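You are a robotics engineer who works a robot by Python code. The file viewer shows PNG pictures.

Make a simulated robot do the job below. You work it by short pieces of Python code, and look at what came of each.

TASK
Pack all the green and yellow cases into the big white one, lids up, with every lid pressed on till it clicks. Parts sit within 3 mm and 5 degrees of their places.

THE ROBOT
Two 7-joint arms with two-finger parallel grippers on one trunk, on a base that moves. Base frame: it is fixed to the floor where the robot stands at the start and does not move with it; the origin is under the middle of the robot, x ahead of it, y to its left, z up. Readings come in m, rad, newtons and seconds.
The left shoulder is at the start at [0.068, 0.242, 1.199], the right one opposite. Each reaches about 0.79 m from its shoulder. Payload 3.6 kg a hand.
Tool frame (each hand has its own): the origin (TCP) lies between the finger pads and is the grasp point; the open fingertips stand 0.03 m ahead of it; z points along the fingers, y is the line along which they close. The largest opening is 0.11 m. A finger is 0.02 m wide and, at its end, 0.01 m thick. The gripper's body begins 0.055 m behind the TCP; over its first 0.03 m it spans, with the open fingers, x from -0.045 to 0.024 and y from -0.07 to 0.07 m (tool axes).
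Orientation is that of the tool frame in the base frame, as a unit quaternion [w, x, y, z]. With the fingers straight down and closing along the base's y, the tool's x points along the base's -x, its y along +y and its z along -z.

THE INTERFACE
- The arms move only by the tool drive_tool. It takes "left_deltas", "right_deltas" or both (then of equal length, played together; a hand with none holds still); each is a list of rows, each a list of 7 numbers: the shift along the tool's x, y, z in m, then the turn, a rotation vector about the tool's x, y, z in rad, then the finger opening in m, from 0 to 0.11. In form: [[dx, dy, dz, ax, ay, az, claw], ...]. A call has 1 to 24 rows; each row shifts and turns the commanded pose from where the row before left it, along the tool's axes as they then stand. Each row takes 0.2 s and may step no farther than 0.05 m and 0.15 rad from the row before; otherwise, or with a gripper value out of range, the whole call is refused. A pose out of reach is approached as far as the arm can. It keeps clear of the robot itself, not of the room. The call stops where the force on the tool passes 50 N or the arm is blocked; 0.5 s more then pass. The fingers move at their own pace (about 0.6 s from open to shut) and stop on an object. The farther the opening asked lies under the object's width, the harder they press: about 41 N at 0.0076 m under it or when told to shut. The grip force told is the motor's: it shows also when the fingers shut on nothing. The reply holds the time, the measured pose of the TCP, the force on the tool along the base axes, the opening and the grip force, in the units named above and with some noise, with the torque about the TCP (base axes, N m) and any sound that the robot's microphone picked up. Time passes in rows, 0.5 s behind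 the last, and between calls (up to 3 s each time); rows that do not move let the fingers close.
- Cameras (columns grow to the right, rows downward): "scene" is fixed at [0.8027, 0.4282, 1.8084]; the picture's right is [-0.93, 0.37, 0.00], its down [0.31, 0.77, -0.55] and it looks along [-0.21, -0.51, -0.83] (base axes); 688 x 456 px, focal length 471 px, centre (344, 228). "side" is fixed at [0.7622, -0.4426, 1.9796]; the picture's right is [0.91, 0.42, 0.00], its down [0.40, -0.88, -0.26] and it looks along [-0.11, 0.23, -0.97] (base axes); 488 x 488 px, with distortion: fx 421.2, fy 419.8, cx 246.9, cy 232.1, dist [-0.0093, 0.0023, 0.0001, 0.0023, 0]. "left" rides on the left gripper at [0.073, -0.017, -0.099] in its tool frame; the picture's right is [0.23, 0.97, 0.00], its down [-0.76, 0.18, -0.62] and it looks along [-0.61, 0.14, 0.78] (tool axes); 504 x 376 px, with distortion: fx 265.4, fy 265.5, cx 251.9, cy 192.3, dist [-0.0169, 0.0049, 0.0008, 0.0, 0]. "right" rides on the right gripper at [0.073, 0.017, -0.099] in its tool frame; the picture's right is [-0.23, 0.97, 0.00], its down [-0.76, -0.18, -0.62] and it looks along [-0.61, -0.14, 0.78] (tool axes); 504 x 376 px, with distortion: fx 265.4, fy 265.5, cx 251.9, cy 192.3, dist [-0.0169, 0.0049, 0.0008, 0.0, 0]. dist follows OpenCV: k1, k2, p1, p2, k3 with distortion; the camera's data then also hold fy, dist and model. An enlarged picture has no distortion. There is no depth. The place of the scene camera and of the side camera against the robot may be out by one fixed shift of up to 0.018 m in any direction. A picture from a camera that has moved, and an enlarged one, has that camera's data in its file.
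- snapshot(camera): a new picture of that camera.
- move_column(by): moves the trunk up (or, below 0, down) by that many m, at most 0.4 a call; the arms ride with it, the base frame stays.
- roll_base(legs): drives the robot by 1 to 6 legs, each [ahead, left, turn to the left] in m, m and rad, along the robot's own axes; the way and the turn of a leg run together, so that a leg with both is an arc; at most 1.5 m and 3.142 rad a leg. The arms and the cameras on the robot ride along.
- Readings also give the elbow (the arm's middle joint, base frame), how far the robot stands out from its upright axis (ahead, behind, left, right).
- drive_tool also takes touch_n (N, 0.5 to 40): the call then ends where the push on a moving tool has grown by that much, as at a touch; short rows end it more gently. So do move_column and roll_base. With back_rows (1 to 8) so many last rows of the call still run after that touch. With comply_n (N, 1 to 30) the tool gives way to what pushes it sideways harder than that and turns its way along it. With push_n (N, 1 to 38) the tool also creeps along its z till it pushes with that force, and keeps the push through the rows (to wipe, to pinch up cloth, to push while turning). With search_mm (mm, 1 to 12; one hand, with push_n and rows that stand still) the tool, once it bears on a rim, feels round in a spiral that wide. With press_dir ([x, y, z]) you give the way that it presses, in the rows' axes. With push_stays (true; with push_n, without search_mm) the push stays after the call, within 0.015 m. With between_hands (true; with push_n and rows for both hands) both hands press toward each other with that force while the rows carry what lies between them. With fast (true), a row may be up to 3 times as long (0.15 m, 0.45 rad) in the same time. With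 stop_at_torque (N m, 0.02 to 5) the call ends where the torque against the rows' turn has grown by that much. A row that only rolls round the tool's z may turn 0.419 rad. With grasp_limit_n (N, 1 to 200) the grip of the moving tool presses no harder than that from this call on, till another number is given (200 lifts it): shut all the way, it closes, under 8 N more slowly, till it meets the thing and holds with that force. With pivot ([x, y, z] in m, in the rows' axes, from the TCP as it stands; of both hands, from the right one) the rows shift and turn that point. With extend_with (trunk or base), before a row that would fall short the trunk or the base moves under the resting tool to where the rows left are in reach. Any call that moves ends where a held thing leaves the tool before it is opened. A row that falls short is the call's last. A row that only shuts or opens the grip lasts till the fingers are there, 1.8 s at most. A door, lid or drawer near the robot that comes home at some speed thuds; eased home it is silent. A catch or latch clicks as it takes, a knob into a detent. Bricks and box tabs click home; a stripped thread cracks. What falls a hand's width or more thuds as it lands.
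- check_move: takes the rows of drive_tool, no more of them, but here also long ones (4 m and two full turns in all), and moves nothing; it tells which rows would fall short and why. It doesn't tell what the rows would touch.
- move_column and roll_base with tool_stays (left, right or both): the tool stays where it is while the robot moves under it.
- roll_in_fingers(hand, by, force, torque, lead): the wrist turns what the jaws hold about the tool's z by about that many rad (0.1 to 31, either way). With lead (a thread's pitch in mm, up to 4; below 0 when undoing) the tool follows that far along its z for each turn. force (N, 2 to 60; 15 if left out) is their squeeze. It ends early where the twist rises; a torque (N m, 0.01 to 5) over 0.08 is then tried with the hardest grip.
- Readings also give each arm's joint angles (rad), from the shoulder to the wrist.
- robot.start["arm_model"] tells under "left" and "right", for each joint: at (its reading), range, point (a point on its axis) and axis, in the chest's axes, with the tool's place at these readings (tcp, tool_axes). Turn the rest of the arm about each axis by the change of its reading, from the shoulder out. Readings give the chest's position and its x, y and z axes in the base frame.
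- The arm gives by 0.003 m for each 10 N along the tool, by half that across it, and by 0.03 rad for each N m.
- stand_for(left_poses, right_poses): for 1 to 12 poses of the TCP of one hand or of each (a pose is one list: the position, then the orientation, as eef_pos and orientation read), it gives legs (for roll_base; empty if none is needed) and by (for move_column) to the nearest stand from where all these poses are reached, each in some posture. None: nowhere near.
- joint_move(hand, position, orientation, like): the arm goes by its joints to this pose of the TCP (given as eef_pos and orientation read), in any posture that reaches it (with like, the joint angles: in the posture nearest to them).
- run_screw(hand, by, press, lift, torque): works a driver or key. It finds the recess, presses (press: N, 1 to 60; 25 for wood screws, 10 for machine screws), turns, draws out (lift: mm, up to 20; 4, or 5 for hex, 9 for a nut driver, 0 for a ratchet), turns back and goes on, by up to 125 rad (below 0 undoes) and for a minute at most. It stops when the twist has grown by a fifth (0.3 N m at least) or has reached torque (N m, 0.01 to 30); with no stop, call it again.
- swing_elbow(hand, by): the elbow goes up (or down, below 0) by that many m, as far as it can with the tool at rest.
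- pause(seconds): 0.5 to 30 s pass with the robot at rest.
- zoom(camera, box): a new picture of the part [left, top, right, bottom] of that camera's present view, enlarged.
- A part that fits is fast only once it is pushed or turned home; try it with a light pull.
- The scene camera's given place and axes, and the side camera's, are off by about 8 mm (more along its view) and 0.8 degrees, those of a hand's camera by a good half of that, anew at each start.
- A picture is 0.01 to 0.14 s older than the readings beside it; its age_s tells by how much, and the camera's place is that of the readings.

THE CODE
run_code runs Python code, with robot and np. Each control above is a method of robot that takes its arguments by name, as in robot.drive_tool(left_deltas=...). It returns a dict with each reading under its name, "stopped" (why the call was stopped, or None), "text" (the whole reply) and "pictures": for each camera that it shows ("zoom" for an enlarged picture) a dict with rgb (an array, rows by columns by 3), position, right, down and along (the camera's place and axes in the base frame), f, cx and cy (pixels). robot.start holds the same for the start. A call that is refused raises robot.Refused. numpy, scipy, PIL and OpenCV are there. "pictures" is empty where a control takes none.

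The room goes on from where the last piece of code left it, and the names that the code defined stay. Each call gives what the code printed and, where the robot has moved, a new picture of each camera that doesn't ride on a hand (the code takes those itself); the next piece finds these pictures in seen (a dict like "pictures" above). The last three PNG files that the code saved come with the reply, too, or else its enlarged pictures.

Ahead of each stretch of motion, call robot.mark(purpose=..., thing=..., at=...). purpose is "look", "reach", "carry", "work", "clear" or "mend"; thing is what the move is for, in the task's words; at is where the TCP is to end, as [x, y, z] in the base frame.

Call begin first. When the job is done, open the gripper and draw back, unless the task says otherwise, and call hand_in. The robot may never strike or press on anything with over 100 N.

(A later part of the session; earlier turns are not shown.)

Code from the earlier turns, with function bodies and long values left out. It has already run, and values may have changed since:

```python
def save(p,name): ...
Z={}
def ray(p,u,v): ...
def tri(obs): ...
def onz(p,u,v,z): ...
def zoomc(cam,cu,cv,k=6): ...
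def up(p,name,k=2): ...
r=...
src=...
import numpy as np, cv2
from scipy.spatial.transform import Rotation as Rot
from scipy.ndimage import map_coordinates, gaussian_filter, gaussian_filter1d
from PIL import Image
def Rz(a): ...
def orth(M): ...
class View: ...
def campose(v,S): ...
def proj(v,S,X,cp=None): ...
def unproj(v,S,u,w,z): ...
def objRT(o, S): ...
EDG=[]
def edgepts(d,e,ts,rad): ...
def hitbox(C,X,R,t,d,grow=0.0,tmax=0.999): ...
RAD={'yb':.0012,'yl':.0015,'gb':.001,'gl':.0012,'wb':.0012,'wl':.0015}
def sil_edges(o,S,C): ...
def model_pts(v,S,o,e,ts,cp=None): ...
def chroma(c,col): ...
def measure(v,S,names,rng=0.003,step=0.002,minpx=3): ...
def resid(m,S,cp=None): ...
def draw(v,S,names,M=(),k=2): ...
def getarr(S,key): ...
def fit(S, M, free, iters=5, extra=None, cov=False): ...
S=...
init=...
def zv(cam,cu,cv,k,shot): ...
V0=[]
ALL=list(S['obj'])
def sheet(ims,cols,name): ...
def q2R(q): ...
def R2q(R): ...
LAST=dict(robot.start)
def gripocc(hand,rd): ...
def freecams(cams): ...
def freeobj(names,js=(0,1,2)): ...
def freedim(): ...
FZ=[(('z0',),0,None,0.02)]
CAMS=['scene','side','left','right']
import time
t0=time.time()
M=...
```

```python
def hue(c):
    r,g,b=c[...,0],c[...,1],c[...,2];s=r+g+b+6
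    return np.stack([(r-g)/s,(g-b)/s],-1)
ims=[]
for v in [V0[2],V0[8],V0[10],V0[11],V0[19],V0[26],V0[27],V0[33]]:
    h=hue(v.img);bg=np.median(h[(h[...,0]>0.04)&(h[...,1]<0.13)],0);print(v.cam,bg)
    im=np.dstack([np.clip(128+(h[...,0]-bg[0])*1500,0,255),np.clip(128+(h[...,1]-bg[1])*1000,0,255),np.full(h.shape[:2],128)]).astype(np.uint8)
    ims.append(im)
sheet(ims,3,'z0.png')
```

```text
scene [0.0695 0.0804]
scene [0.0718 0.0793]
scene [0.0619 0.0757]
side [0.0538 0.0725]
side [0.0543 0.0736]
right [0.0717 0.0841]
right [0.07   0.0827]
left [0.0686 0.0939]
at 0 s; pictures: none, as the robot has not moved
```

View /workdir/runs/start0/z0.png

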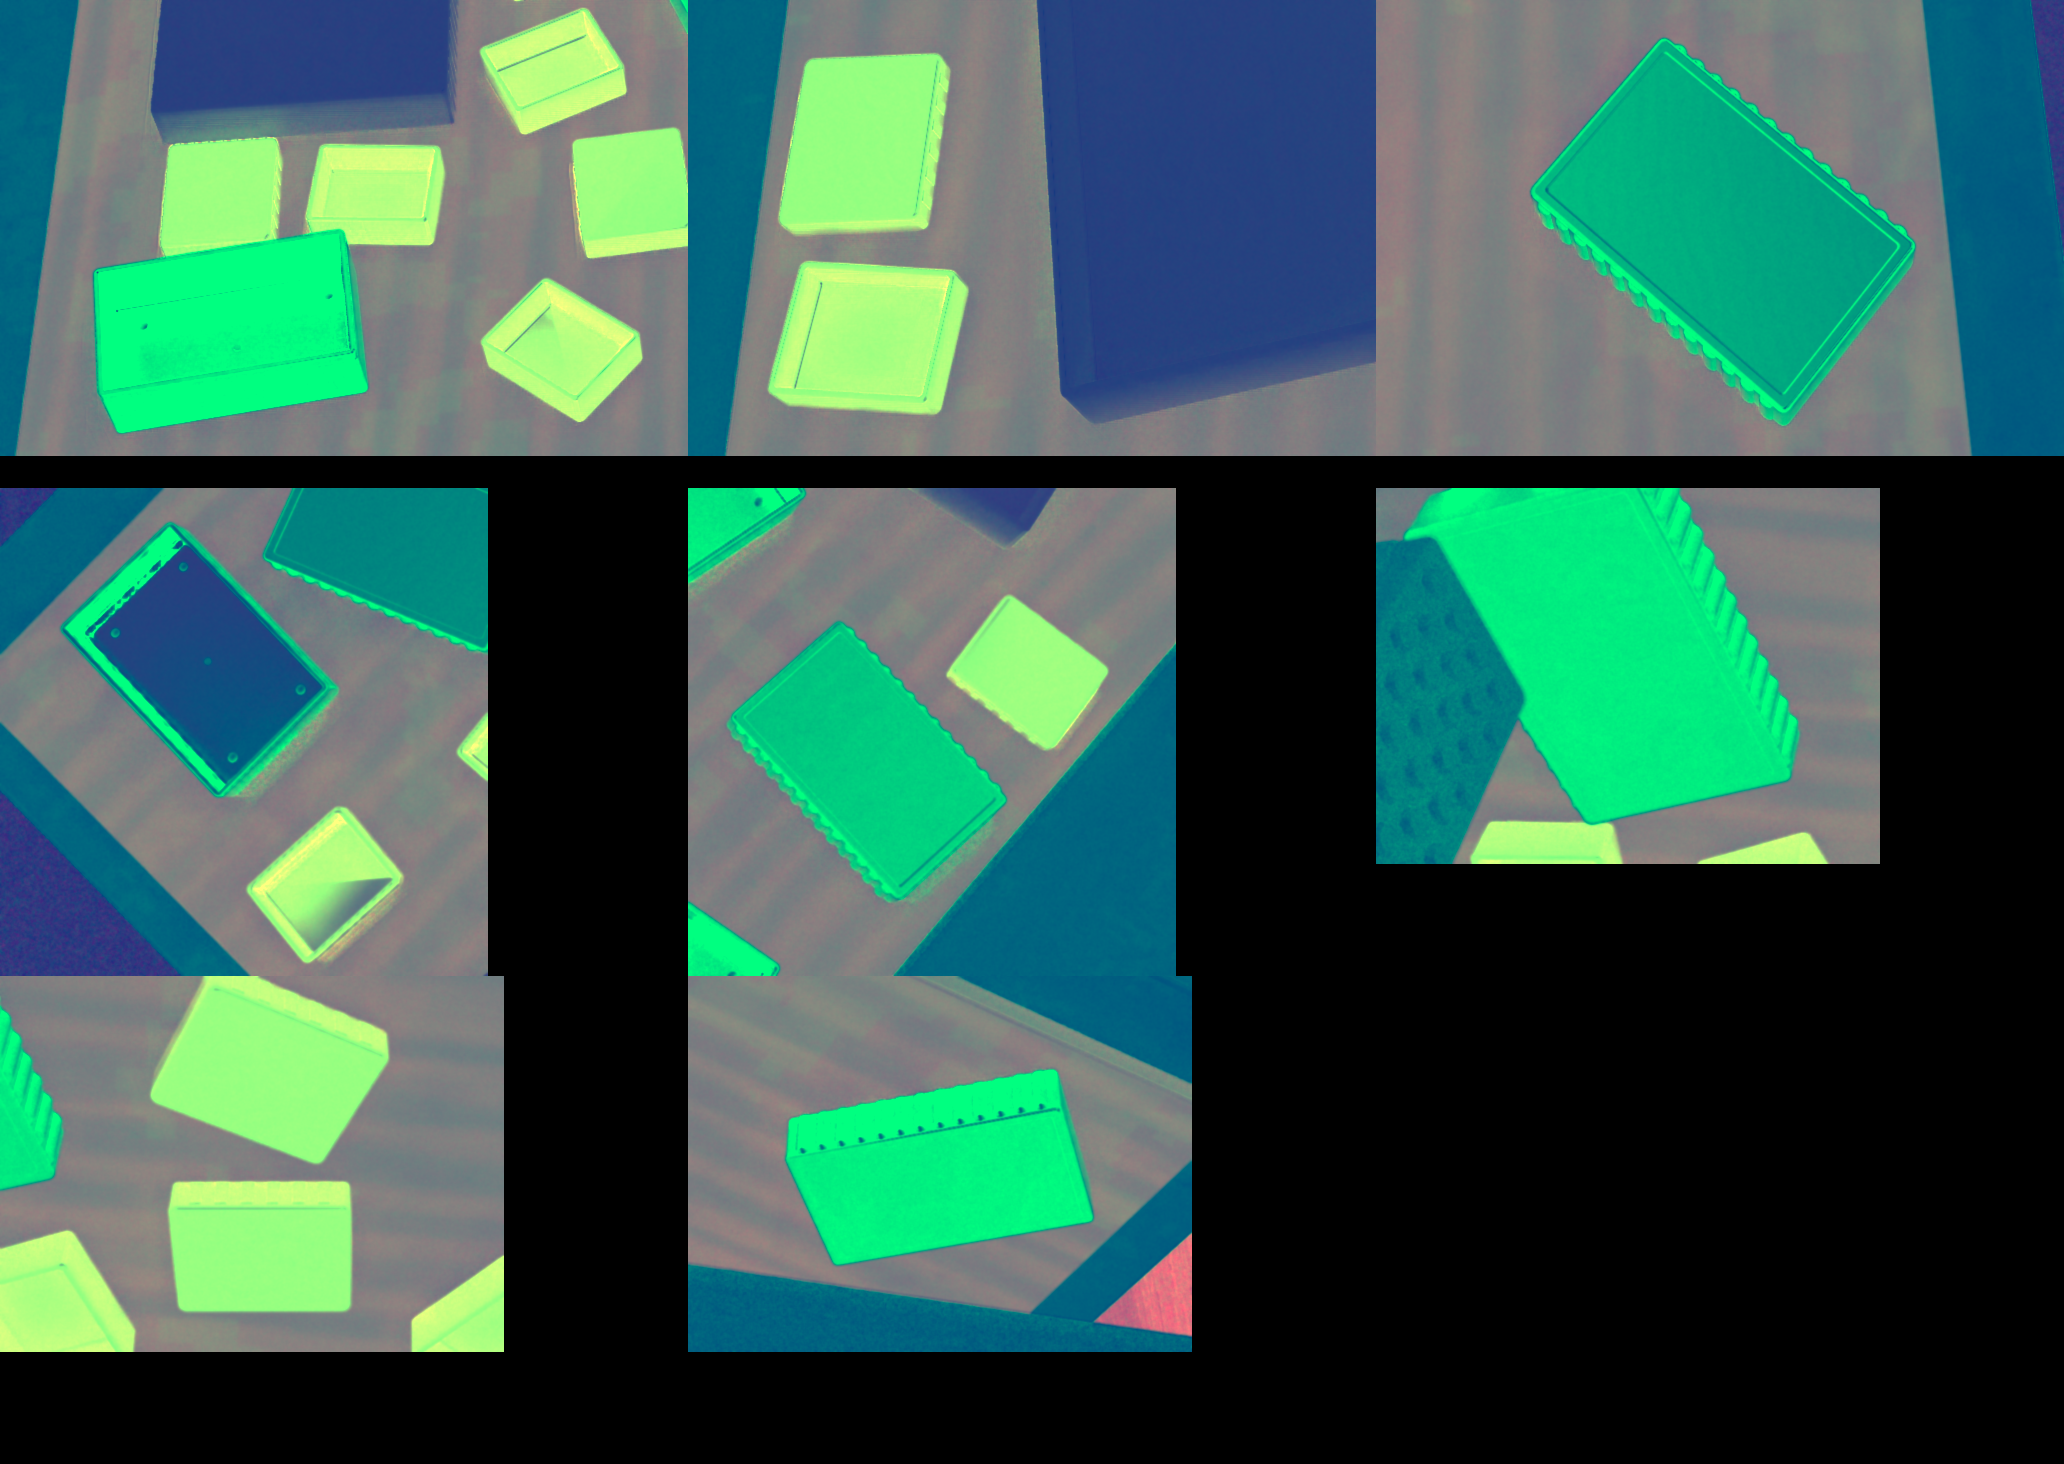

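```python
src2=r'''
def lin(c,col,bg):
    r,g,b=c[...,0],c[...,1],c[...,2];s=r+g+b+6
    if col=='y': q=(g-b)-bg[1]*s
    elif col=='g': q=bg[0]*s-(r-g)
    else: q=(bg[0]+bg[1])*s-(r-b)
    return q,q/s
def getbg(v):
    if not hasattr(v,'bg'):
        c=v.img[::3,::3];s=c.sum(-1)+6;h=np.stack([(c[...,0]-c[...,1])/s,(c[...,1]-c[...,2])/s],-1)
        k=(h[...,0]>0.04)&(h[...,1]<0.13)&(h[...,1]>0.05)
        v.bg=np.median(h[k],0) if k.sum()>200 else np.array([0.066,0.08])
    return v.bg
def edgepts(d,e,ts,rad):
    ax,a,sa,b,sb=e;h=np.array(d[:3])/2-rad
    if ax==0 and sb<0 and len(d)>3: h[1]+=d[3]
    Q=np.zeros((len(ts),3));Q[:,ax]=ts*h[ax];Q[:,a]=sa*h[a];Q[:,b]=sb*h[b];Q[:,2]+=d[2]/2
    return Q
def measure(v,S,names,rng=0.003,step=0.002,minpx=3):
    cp=campose(v,S);out=[];bg=getbg(v)
    for nm in names:
        o=S['obj'][nm];d=S['dim'][o['t']];col=o['t'][0]
        R,t=objRT(o,S);uvc,zc=proj(v,S,t,cp)
        if zc[0]<0.03: continue
        for e in sil_edges(o,S,cp[1]):
            if o.get('toponly') and not(e[3]==2 and e[4]==1): continue
            rib=(o['t']=='gl' and e[0]==0)
            ln=d[e[0]];n=max(3,min(40,int(ln/step)));m=min(0.5,0.005/ln*1.0)
            if rib:n=130
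            ts=np.linspace(-1+m,1-m,n);X,uv,z,n2=model_pts(v,S,o,e,ts,cp)
            if (z<0.02).any(): continue
            if np.linalg.norm(uv[0]-uv[-1])<8: continue
            rp=max(minpx,(rng+0.001*rib)*cp[2]/np.median(z));mg=6+min(rp,10)
            ok=(uv[:,0]>mg)&(uv[:,0]<v.W-mg)&(uv[:,1]>mg)&(uv[:,1]<v.H-mg)
            if ok.sum()<2: continue
            for n_,o2 in S['obj'].items():
                if n_==nm or o2.get('off') or n_ in o.get('within',()): continue
                R2,t2=objRT(o2,S)
                if np.linalg.norm(t2-t)>0.3: continue
                ok&=~hitbox(cp[1],X,R2,t2,S['dim'][o2['t']],0.001,3.0 if o2['t'][0]==col else 0.999)
            for (R2,t2,d2) in getattr(v,'occ',[]):
                ok&=~hitbox(cp[1],X,R2,t2,d2,0.0,0.999)
            if ok.sum()<2: continue
            ts=ts[ok];uv=uv[ok];ss=np.arange(-rp-5,rp+5.01,0.25);tv=np.array([-n2[1],n2[0]])
            C=0
            for k in(-1.5,0,1.5):
                pts=uv[:,None,:]+ss[None,:,None]*n2+k*tv
                C=C+np.stack([map_coordinates(v.img[...,c],[pts[...,1],pts[...,0]],order=1,mode='nearest') for c in range(3)],-1)/3
            Q,N=lin(C,col,bg)
            F=np.tanh(np.maximum(N,0)/{'y':0.12,'g':0.07,'w':0.09}[col]);G=-gaussian_filter1d(F,3,axis=1,order=1)*4
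            keep=[];obs=[];sv=[]
            for i in range(len(ts)):
                j=20+np.argmax(G[i,20:-20])
                if j<=20 or j>=len(ss)-21: continue
                ni=N[i,j-14:j-8].mean();no=N[i,j+8:j+14].mean()
                if ni-no<0.035 or no>0.045 or ni<{'y':0.06,'g':0.04,'w':0.04}[col]: continue
                qi=Q[i,j-14:j-8].mean();qo=Q[i,j+8:j+14].mean();a=(Q[i,j-10:j+11]-qo)/(qi-qo)
                k=np.where((a[:-1]>=.5)&(a[1:]<.5))[0]
                if len(k)==0: continue
                k=k[np.argmin(abs(k-10))];s=ss[j-10+k]+0.25*(a[k]-.5)/(a[k]-a[k+1])
                keep.append(i);obs.append(uv[i]+s*n2);sv.append(s)
            if len(keep)<2: continue
            keep=np.array(keep);obs=np.array(obs);sv=np.array(sv)
            if rib:
                cell=np.floor((ts[keep]+1)*ln/2/0.0085).astype(int);sel=[]
                for c in np.unique(cell):
                    ii=np.where(cell==c)[0]
                    if len(ii)<8: continue
                    od=ii[np.argsort(sv[ii])];sel.append(od[1] if e[4]>0 else od[-2])
                if len(sel)<2: continue
                keep=keep[sel];obs=obs[sel]
            out.append(dict(v=v,nm=nm,e=e,ts=ts[keep],obs=obs,z=float(np.median(z)),w=(1 if (e[3]==2 and e[4]==1) else 0.4)*(0.4 if rib else 1)))
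    return out
def resid(m,S,cp=None):
    X,uv,z,n2=model_pts(m['v'],S,S['obj'][m['nm']],m['e'],m['ts'],cp)
    return ((m['obs']-uv)@n2)*m['z']/m['v'].f
'''
open('vis2.py','w').write(src2);exec(src2)
import copy
S=dict(cam={c:np.zeros(7) for c in CAMS},shot={},z0=np.array([0.876]),
 dim=dict(yb=np.array([.05,.0395,.0185]),yl=np.array([.0545,.0445,.014,0]),gb=np.array([.099,.061,.03]),gl=np.array([.103,.065,.022,0.001]),wb=np.array([.222,.116,.04]),wl=np.array([.228,.123,.022,0])),obj={})
for nm,(zk,cs) in init.items():
    t=nm[:2].lower();Q=np.array([onz(Z[zk],u,v,S['z0'][0]+S['dim'][t][2]) for u,v in cs])
    a=(Q[1]-Q[0]+Q[2]-Q[3])/2;b=(Q[2]-Q[1]+Q[3]-Q[0])/2
    if np.linalg.norm(a)<np.linalg.norm(b):a,b=b,a
    c=Q.mean(0);S['obj'][nm]=dict(t=t,p=np.array([c[0],c[1],np.arctan2(a[1],a[0])%np.pi,0,0,0]))
def freedim(): return [(('dim',t),j,None,0.01) for t in S['dim'] for j in range(len(S['dim'][t]))]
for rng,rob,full in[(0.016,0.01,0),(0.008,0.003,0),(0.004,0.001,1),(0.0025,0,1),(0.0015,0,1)]:
    M=[m for v in V0 for m in measure(v,S,ALL,rng,0.003)]
    for m in M:m['rob']=rob
    e=fit(S,M,freecams(CAMS)+FZ+((freeobj(ALL)+freedim()) if full else []),3)
    print(rng,len(M),e,S['z0'])
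print(S['cam'],S['z0'],S['dim'])
for n,o in S['obj'].items():print(n,o['p'][:2],round(np.degrees(o['p'][2]),1))
sheet([draw(v,S,ALL,M,k=1) for v in V0[25:]],3,'z0.png')
sheet([draw(v,S,ALL,M,k=1) for v in V0[:11:2]],2,'z1.png')
```

```text
0.016 430 0.0004806360922180627 [0.8842]
0.008 423 0.000447665217442861 [0.8843]
0.004 410 0.00012586116968628733 [0.8851]
0.0025 417 0.00010269034153915866 [0.8815]
0.0015 436 0.00010075023205938929 [0.8806]
{'scene': array([-0.0035, -0.0014,  0.005 ,  0.0044, -0.0046,  0.0007,  0.    ]), 'side': array([ 0.0056,  0.0035, -0.0007, -0.0045,  0.0084, -0.0107,  0.    ]), 'left': array([ 0.0021, -0.0004, -0.    , -0.0045, -0.0014,  0.0031,  0.    ]), 'right': array([ 0.0021,  0.0022, -0.0012,  0.0045, -0.0005, -0.0038,  0.    ])} [0.8806] {'yb': array([0.0503, 0.0404, 0.0175]), 'yl': array([0.0552, 0.0452, 0.0128, 0.0004]), 'gb': array([0.1004, 0.0634, 0.0282]), 'gl': array([0.1058, 0.0658, 0.0211, 0.0016]), 'wb': array([0.2252, 0.118 , 0.0387]), 'wl': array([0.2325, 0.1249, 0.0217, 0.    ])}
GB1 [ 0.4962 -0.5028] 160.5
GL1 [ 0.5521 -0.4184] 2.7
YB1 [ 0.5867 -0.5626] 67.0
YB2 [ 0.6422 -0.4782] 166.1
YB3 [ 0.667  -0.4108] 6.7
YL1 [ 0.5881 -0.3151] 50.3
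YL2 [ 0.6564 -0.3352] 77.0
YB4 [ 0.7084 -0.2663] 122.1
YB5 [ 0.7565 -0.3729] 156.9
YL3 [ 0.8177 -0.3968] 72.8
WL [ 0.7403 -0.5345] 72.9
GB2 [ 0.8301 -0.3223] 169.6
GB3 [ 0.7635 -0.1295] 58.9
GL2 [ 0.8865 -0.1999] 155.6
YL4 [ 0.9379 -0.1319] 165.8
YL5 [0.6945 0.0228] 105.2
GL3 [0.7216 0.1884] 118.1
YL6 [0.9954 0.027 ] 70.1
YB6 [1.0058 0.0909] 154.2
WB [0.8717 0.0399] 80.2
at 0 s; pictures: z0.png, z1.png
```

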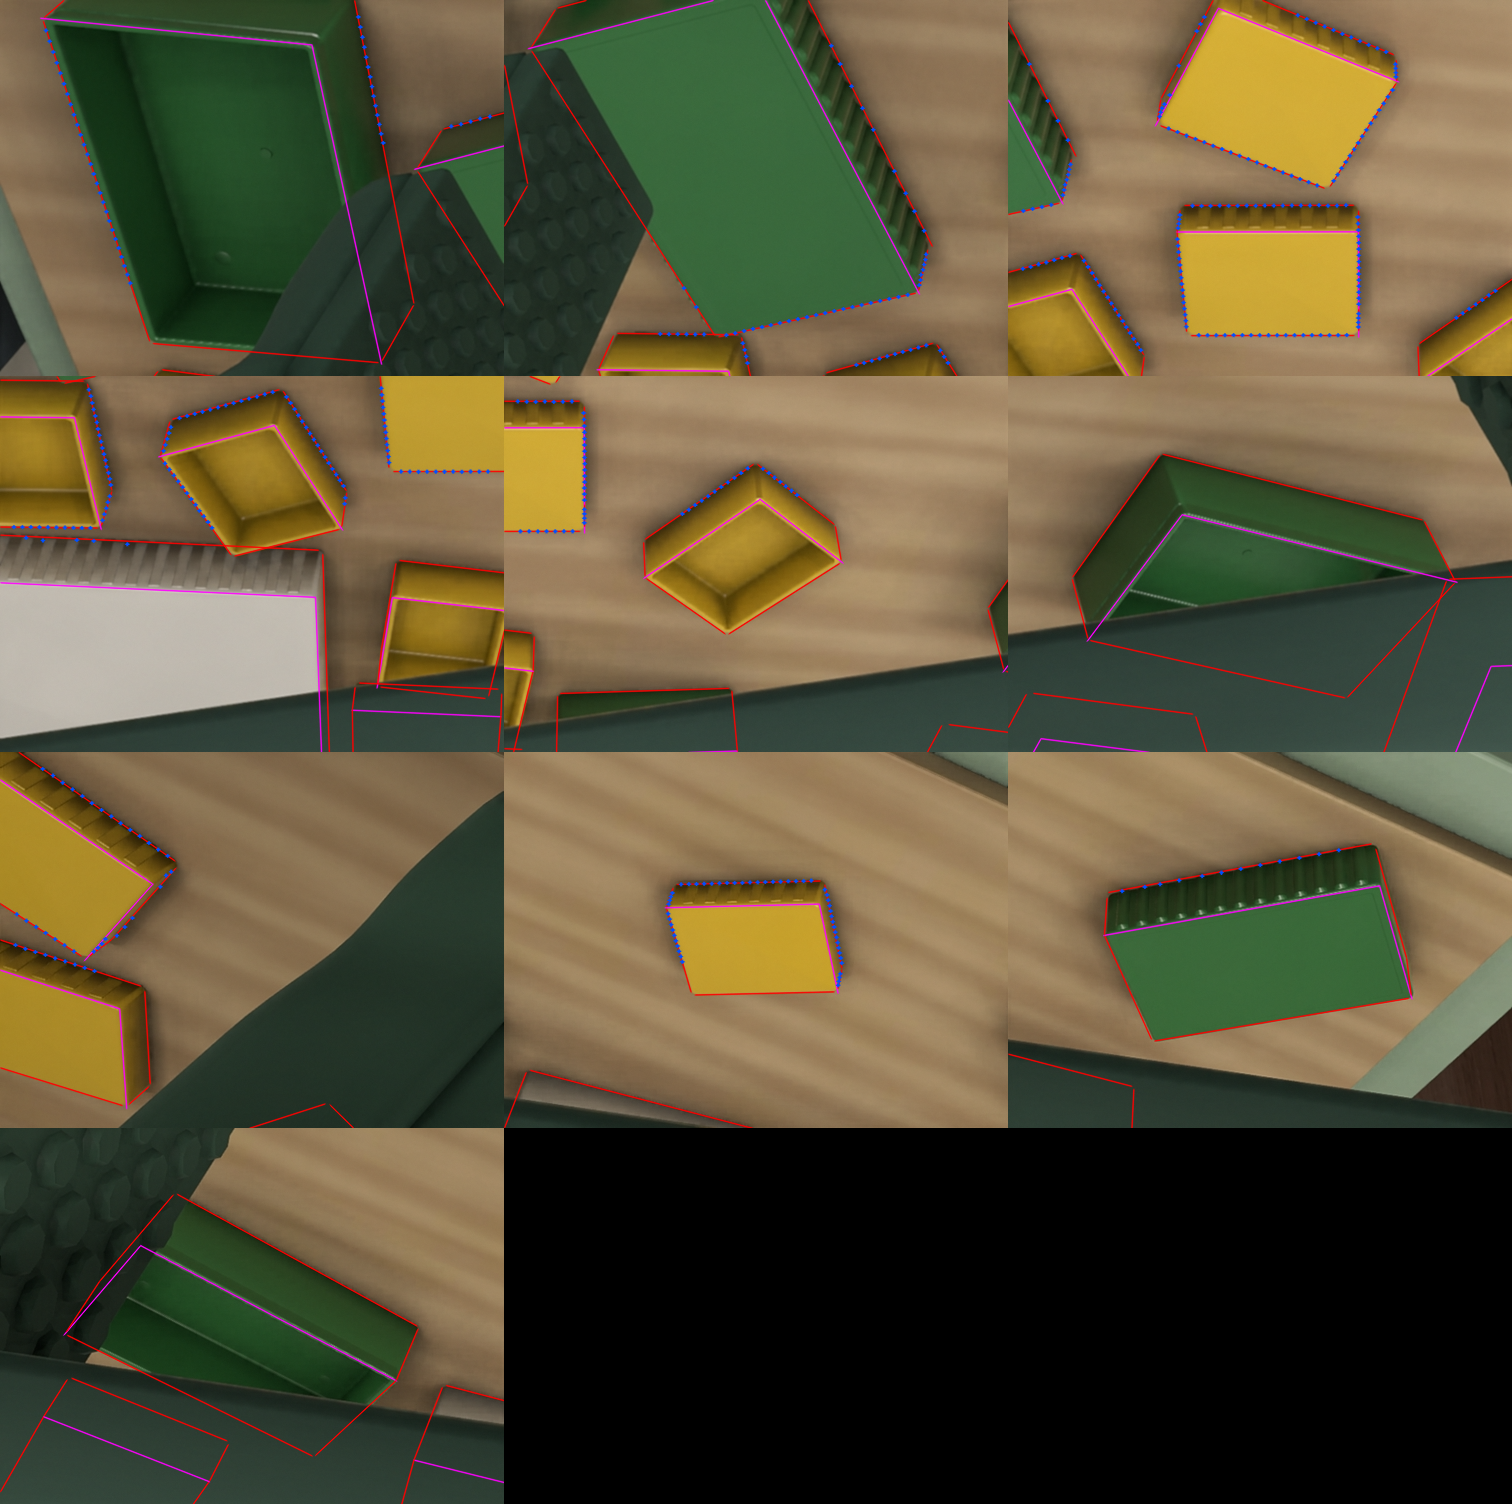

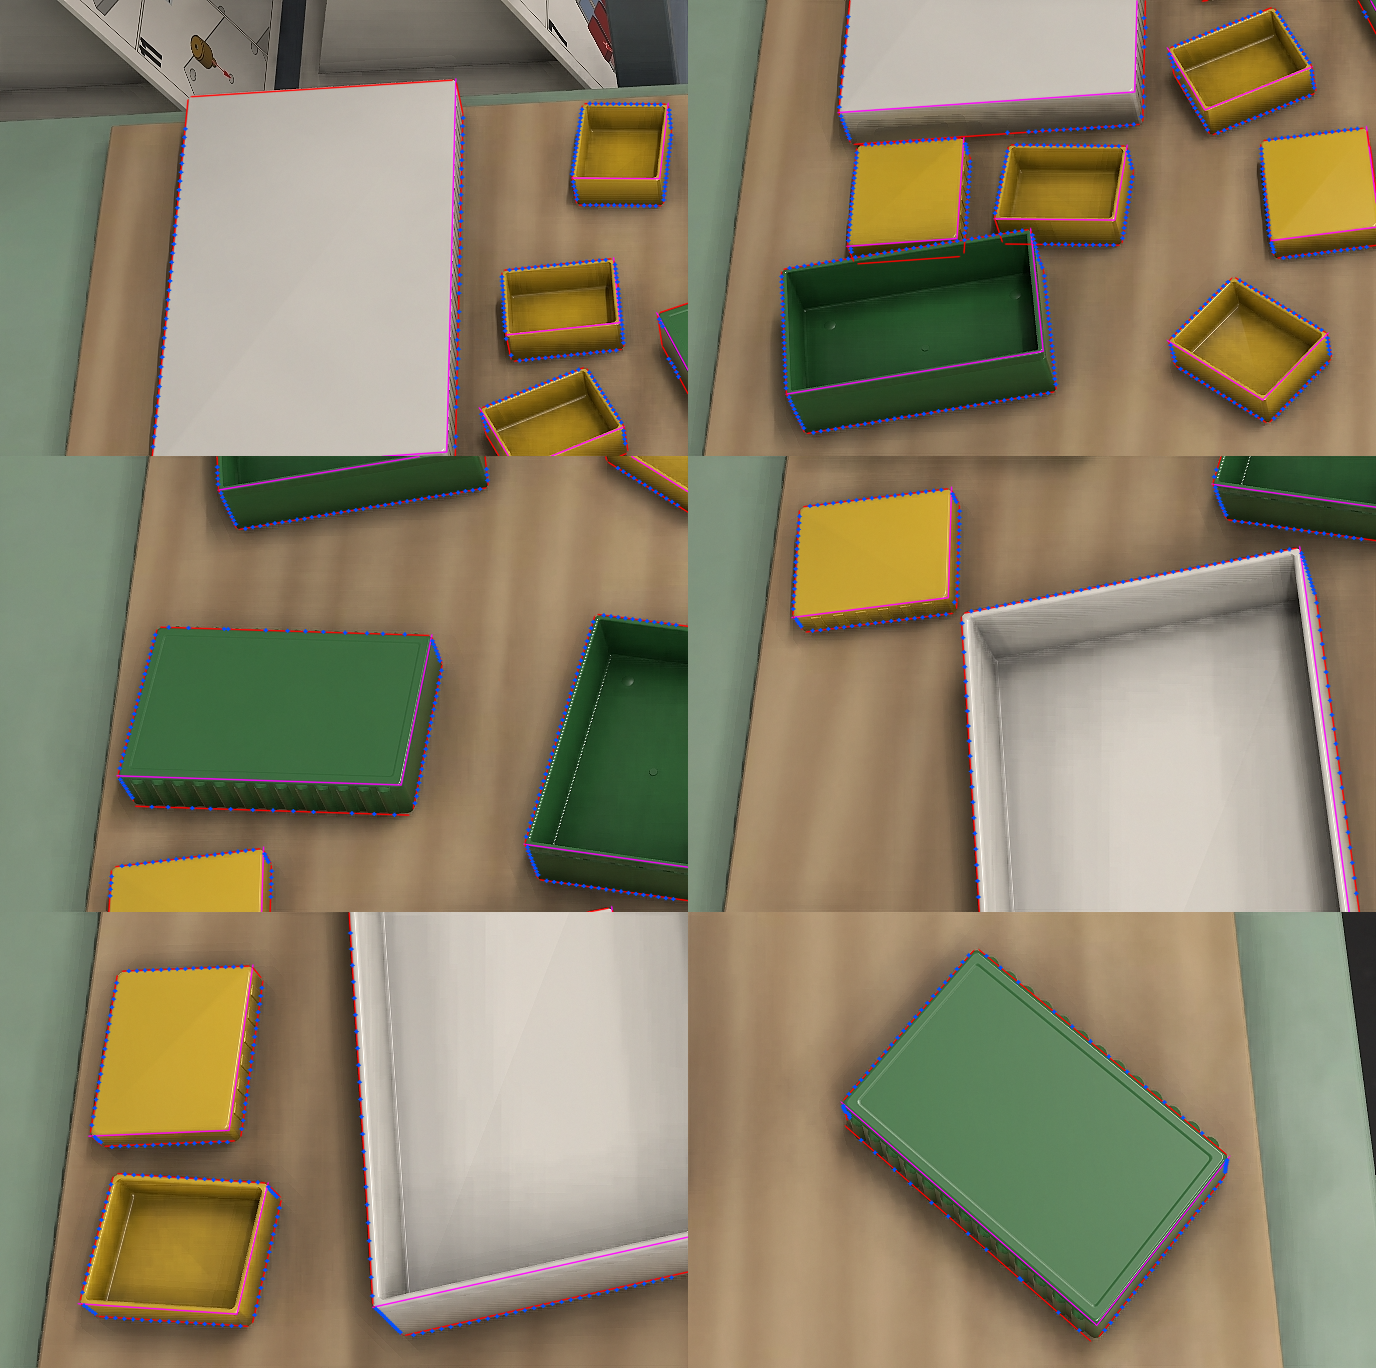

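```python
def Rdown(psi):
    # psi=0: tool x along base -x, y along +y
    return Rz(psi)@np.diag([-1.,1,-1])
def pose(p,psi): return [float(x) for x in p]+[float(x) for x in R2q(Rdown(psi))]
VF={c:View(robot.snapshot(camera=c)['pictures'][c],c,'f') for c in['scene','side']}
sc=VF['scene'];sd=VF['side']
for nm,(u,v,z) in dict(tabFR=(354,97,0.876),tabFL=(399,455,0.876),boardFR=(341.5,98.5,0.88),boardFL=(376.5,431,0.88),boardBL=(150,449,0.88),wheelR=(433,290,0.05),wheelL=(500,392,0.05),basefront=(455,345,0.15)).items():
    print(nm,unproj(sc,S,u,v,z))
th=np.radians(-17.6)
def tab(u,w,z=0): return Rz(th)@np.array([u,w,0])+np.array([0,0,z])
def totab(p): return Rz(-th)@np.array([p[0],p[1],p[2] if len(p)>2 else 0])
O=S['obj']
for n in O:print(n,totab([*O[n]['p'][:2],0])[:2],round(np.degrees(O[n]['p'][2]-th)%180,1))
def P(n,z=0.915):return [*O[n]['p'][:2],z]
for names,hand in[(['YL1','YB1','GB1','YL2','YB2','GL1'],'right'),(['YL3','GB2','YB5'],'right'),(['YL6','YB6','YL4','YL5','GB3','WB'],'left'),(['YL6'],'left')]:
    r=robot.stand_for(**{hand+'_poses':[pose(P(n),th) for n in names]});print(names,r['text'])
a=zoomc('scene',200,70,2.5);up(a,'z0.png');a=zoomc('side',110,400,2.5);up(a,'z1.png')
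```

```text
tabFR [ 0.3673 -0.5563  0.876 ]
tabFL [0.6605 0.3465 0.876 ]
boardFR [ 0.405 -0.56   0.88 ]
boardFL [0.6819 0.295  0.88  ]
boardBL [1.0738 0.1676 0.88  ]
wheelR [ 0.1402 -0.227   0.05  ]
wheelL [0.1089 0.2276 0.05  ]
basefront [0.208 0.035 0.15 ]
GB1 [ 0.625  -0.3292] 178.1
GL1 [ 0.6528 -0.2319] 20.3
YB1 [ 0.7294 -0.3589] 84.6
YB2 [ 0.7567 -0.2616] 3.7
YB3 [ 0.76   -0.1899] 24.3
YL1 [ 0.6559 -0.1225] 67.9
YL2 [ 0.727 -0.121] 94.6
YB4 [ 0.7558 -0.0396] 139.7
YB5 [ 0.8339 -0.1267] 174.5
YL3 [ 0.8994 -0.131 ] 90.4
WL [ 0.8672 -0.2856] 90.5
GB2 [ 0.8887 -0.0562] 7.2
GB3 [0.7669 0.1074] 76.5
GL2 [0.9055 0.0775] 173.2
YL4 [0.9339 0.1578] 3.4
YL5 [0.655  0.2317] 122.8
GL3 [0.6309 0.3977] 135.7
YL6 [0.9406 0.3267] 87.7
YB6 [0.9312 0.3908] 171.8
WB [0.8188 0.3016] 97.8
['YL1', 'YB1', 'GB1', 'YL2', 'YB2', 'GL1'] legs: [[0.15, -0.075, 0.0]]
by: 0.0
['YL3', 'GB2', 'YB5'] legs: [[0.3, 0.0, 0.0]]
by: 0.0
['YL6', 'YB6', 'YL4', 'YL5', 'GB3', 'WB'] legs: [[0.3, 0.225, 0.0], [0.0, 0.0, -1.047]]
by: -0.2
['YL6'] legs: [[0.3, 0.0, 0.0], [0.0, 0.0, -1.047]]
by: 0.0
at 0 s; pictures: scene, side, z0.png, z1.png
```

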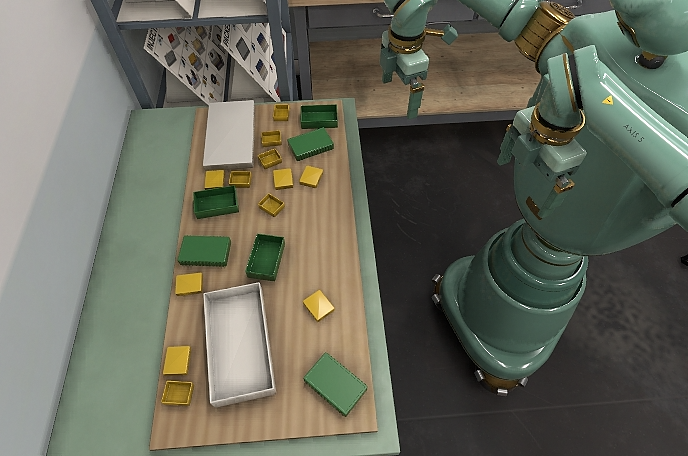

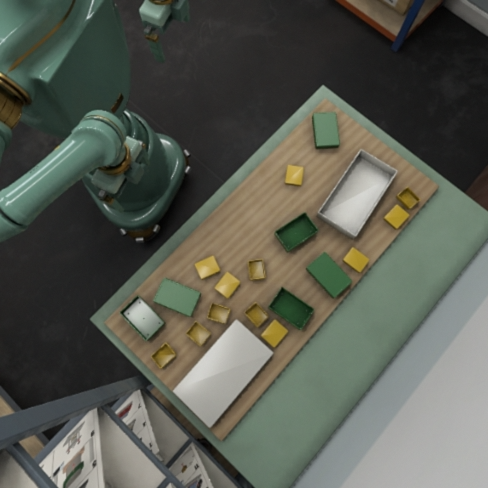

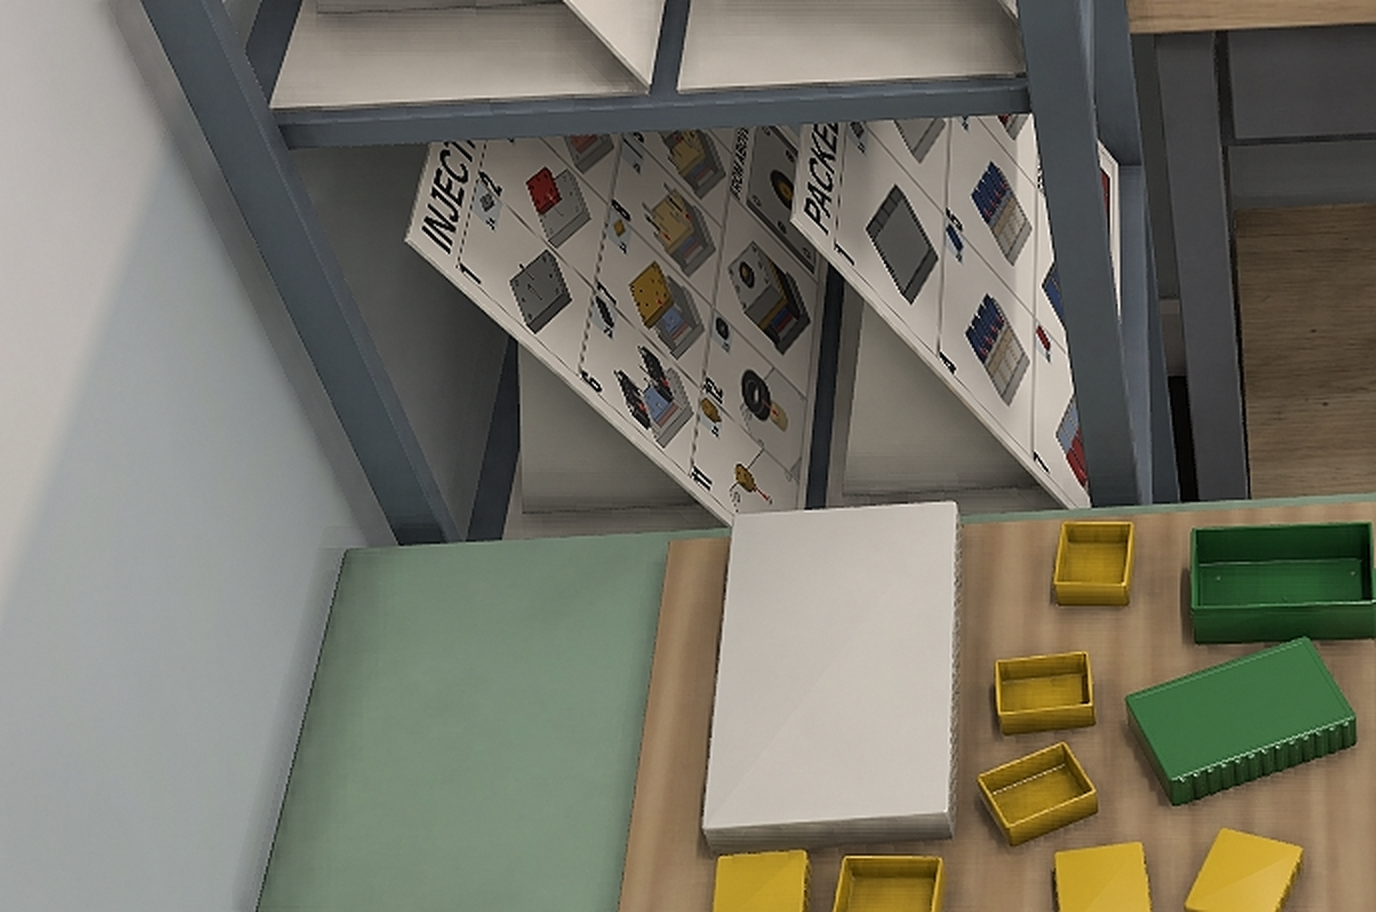

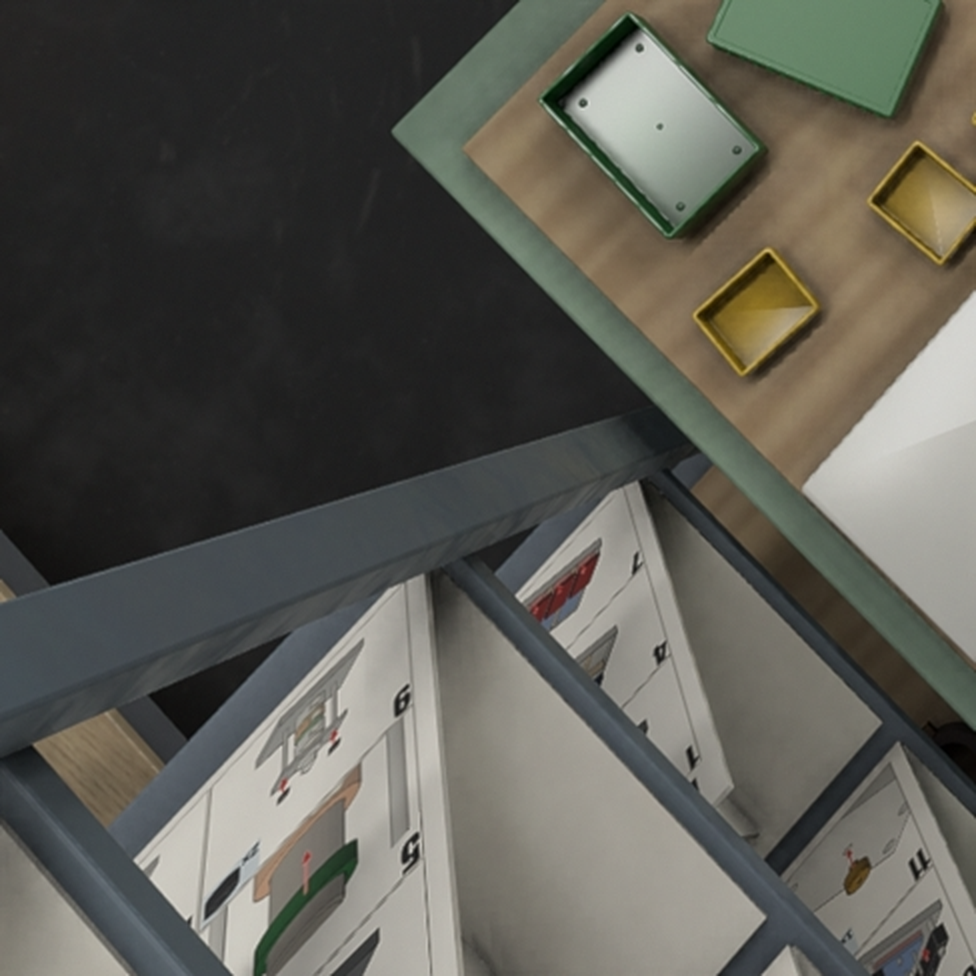

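```python
va=View(zoomc('scene',200,70,2.5),'scene','f');vb=View(zoomc('side',110,400,2.5),'side','f')
def vline(v,u,w):
    R,t,f=campose(v,S);d=R@np.array([(u/2-v.cx)/f,(w/2-v.cy)/f,1.]);return t[:2],d[:2]/np.linalg.norm(d[:2])
def inter(a,b):
    s=np.linalg.solve(np.c_[a[1],-b[1]],b[0]-a[0]);return a[0]+s[0]*a[1]
for pa in[(1045,200),(1100,200)]:
    for pb in[(300,515),(300,585),(300,630)]:
        print(pa,pb,totab(inter(vline(va,*pa),vline(vb,*pb))))
print(totab(unproj(sc,S,354,97,.876)),totab(unproj(sc,S,399,455,.876)),totab(unproj(sc,S,132,110,.876)))
AM=robot.start['arm_model']
def fk(hand,q):
    m=AM[hand];R=np.eye(3);t=np.zeros(3);pts=[];axs=[]
    for i in range(7):
        p=np.array(m['point'][i]);a=np.array(m['axis'][i]);a=a/np.linalg.norm(a)
        pts.append(R@p+t);axs.append(R@a)
        Ri=Rot.from_rotvec(a*(q[i]-m['at'][i])).as_matrix()
        t=t+R@(p-Ri@p);R=R@Ri
    return R@orth(np.array(m['tool_axes']).T),R@np.array(m['tcp'])+t,np.array(pts),np.array(axs)
def chest(rd): return orth(np.array(rd['chest axes']).T),np.array(rd['chest position'])
for h in['left','right']:
    Rc,tc=chest(LAST);R,t,pts,axs=fk(h,LAST[h+'_joint angles']);print(Rc@t+tc,LAST[h+'_eef_pos'],Rc@pts[3]+tc,LAST[h+'_elbow'],Rc@pts[5]+tc);print(Rc@R)
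for by in [0]:
    r=robot.check_move(right_deltas=[[-0.25,0,0.22,0,0,0,0.06]]);print(r['text'])
    r=robot.check_move(right_deltas=[[-0.35,0,0.22,0,0,0,0.06]]);print(r['text'])
    r=robot.check_move(right_deltas=[[-0.45,0,0.22,0,0,0,0.06]]);print(r['text'])
    r=robot.check_move(right_deltas=[[-0.1,0,0.22,0,0,0,0.06]]+[[0,0,0,0,0,0.3,0.06]]*10);print(r['text'])
    r=robot.check_move(right_deltas=[[-0.1,0,0.22,0,0,0,0.06]]+[[0,0,0,0,0,-0.3,0.06]]*10);print(r['text'])
    r=robot.check_move(left_deltas=[[-0.15,0.15,0.28,0,0,0,0.06]]+[[0,0,0,0,0,0.3,0.06]]*10);print(r['text'])
    r=robot.check_move(left_deltas=[[-0.15,0.15,0.28,0,0,0,0.06]]+[[0,0,0,0,0,-0.3,0.06]]*10);print(r['text'])
```

```text
(1045, 200) (300, 515) [ 0.732  -0.4167  0.    ]
(1045, 200) (300, 585) [ 0.7351 -0.4493  0.    ]
(1045, 200) (300, 630) [ 0.7374 -0.4732  0.    ]
(1100, 200) (300, 515) [ 0.7072 -0.4569  0.    ]
(1100, 200) (300, 585) [ 0.71   -0.4972  0.    ]
(1100, 200) (300, 630) [ 0.7121 -0.5272  0.    ]
[ 0.5183 -0.4192  0.876 ] [0.5248 0.53   0.876 ] [ 1.1547 -0.4186  0.876 ]
[0.3387 0.0837 1.2125] [0.3395, 0.0823, 1.2121] [0.2916 0.3689 1.3792] [0.2915, 0.3682, 1.3783] [0.3385 0.0842 1.4025]
[[-1.     -0.0023  0.0007]
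 [-0.0023  1.     -0.0023]
 [-0.0007 -0.0023 -1.    ]]
[ 0.4014 -0.251   1.1535] [0.4022, -0.2525, 1.1528] [ 0.2463 -0.4864  1.2785] [0.2446, -0.4863, 1.2797] [ 0.4017 -0.2509  1.3435]
[[-1.     -0.0015 -0.0012]
 [-0.0015  1.     -0.0008]
 [ 0.0012 -0.0008 -1.    ]]
right hand would fall short: row 1 (row 1: joint 7 at its end (1 is at the shoulder); short by 0.076 m and 0.0 rad; another posture of the arm reaches the last pose; with extend_with the robot looks for a place from which the rows are in reach)
right hand would fall short: row 1 (row 1: joint 7 at its end (1 is at the shoulder); short by 0.206 m and 0.0 rad; the last pose is in reach with the trunk moved by -0.3 m; with extend_with the robot looks for a place from which the rows are in reach)
right hand would fall short: row 1 (row 1: joint 7 at its end (1 is at the shoulder); short by 0.319 m and 0.0 rad; no clear posture reaches the last pose from here; it does with the base 0.2 m ahead and 0.0 to the left and the trunk moved by -0.15; with extend_with the robot looks for a place from which the rows are in reach)
every row is in reach
right hand would fall short: row 3, 4, 5, 6, 7, 8, 9, 10, 11 (row 3: joint 7 at its end (1 is at the shoulder); short by 0.0 m and 0.227 rad; another posture of the arm reaches the last pose; with extend_with the robot looks for a place from which the rows are in reach)
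every row is in reach
left hand would fall short: row 8, 9, 10, 11 (row 8: joint 3, 7 at its end (1 is at the shoulder); short by 0.003 m and 0.192 rad; another posture of the arm reaches the last pose; with extend_with the robot looks for a place from which the rows are in reach)
at 0 s; pictures: scene, side, 060_zoom.png, 061_zoom.png
```

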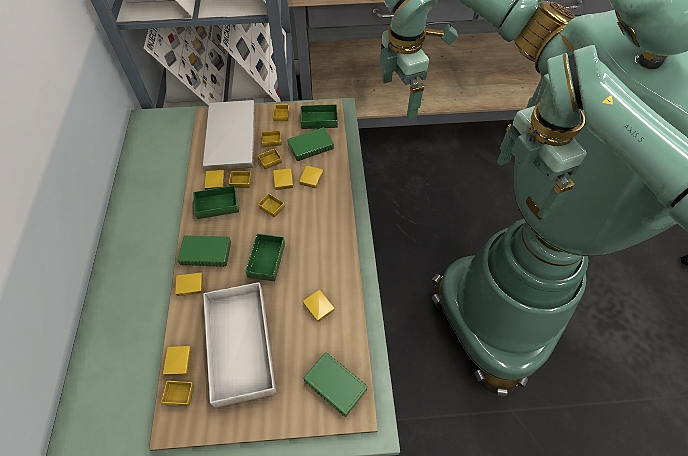

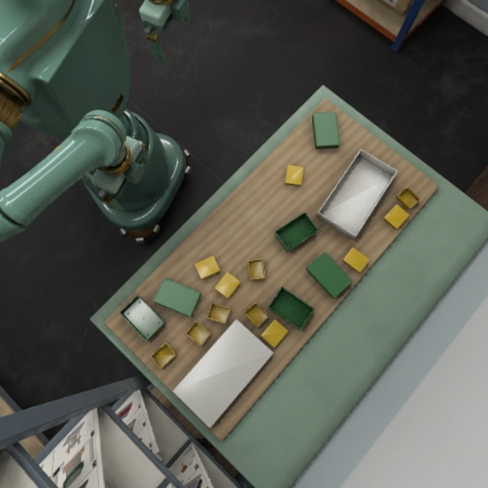

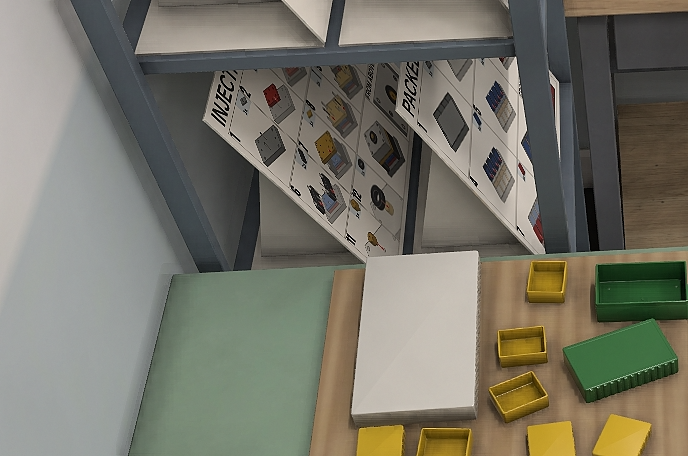

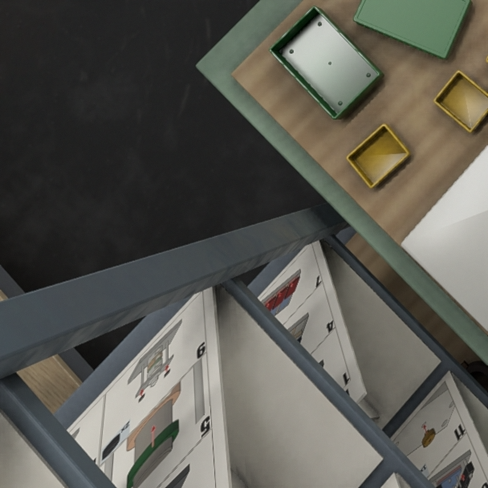

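```python
a=zoomc('scene',530,260,1.5);up(a,'z0.png');b=zoomc('side',100,125,2);up(b,'z1.png')
va=View(a,'scene','f');vb=View(b,'side','f')
c=zoomc('left',260,120,2.5);up(c,'z2.png');vc=View(c,'left','l0')
```

```text
at 0 s; pictures: z0.png, z1.png, z2.png
```

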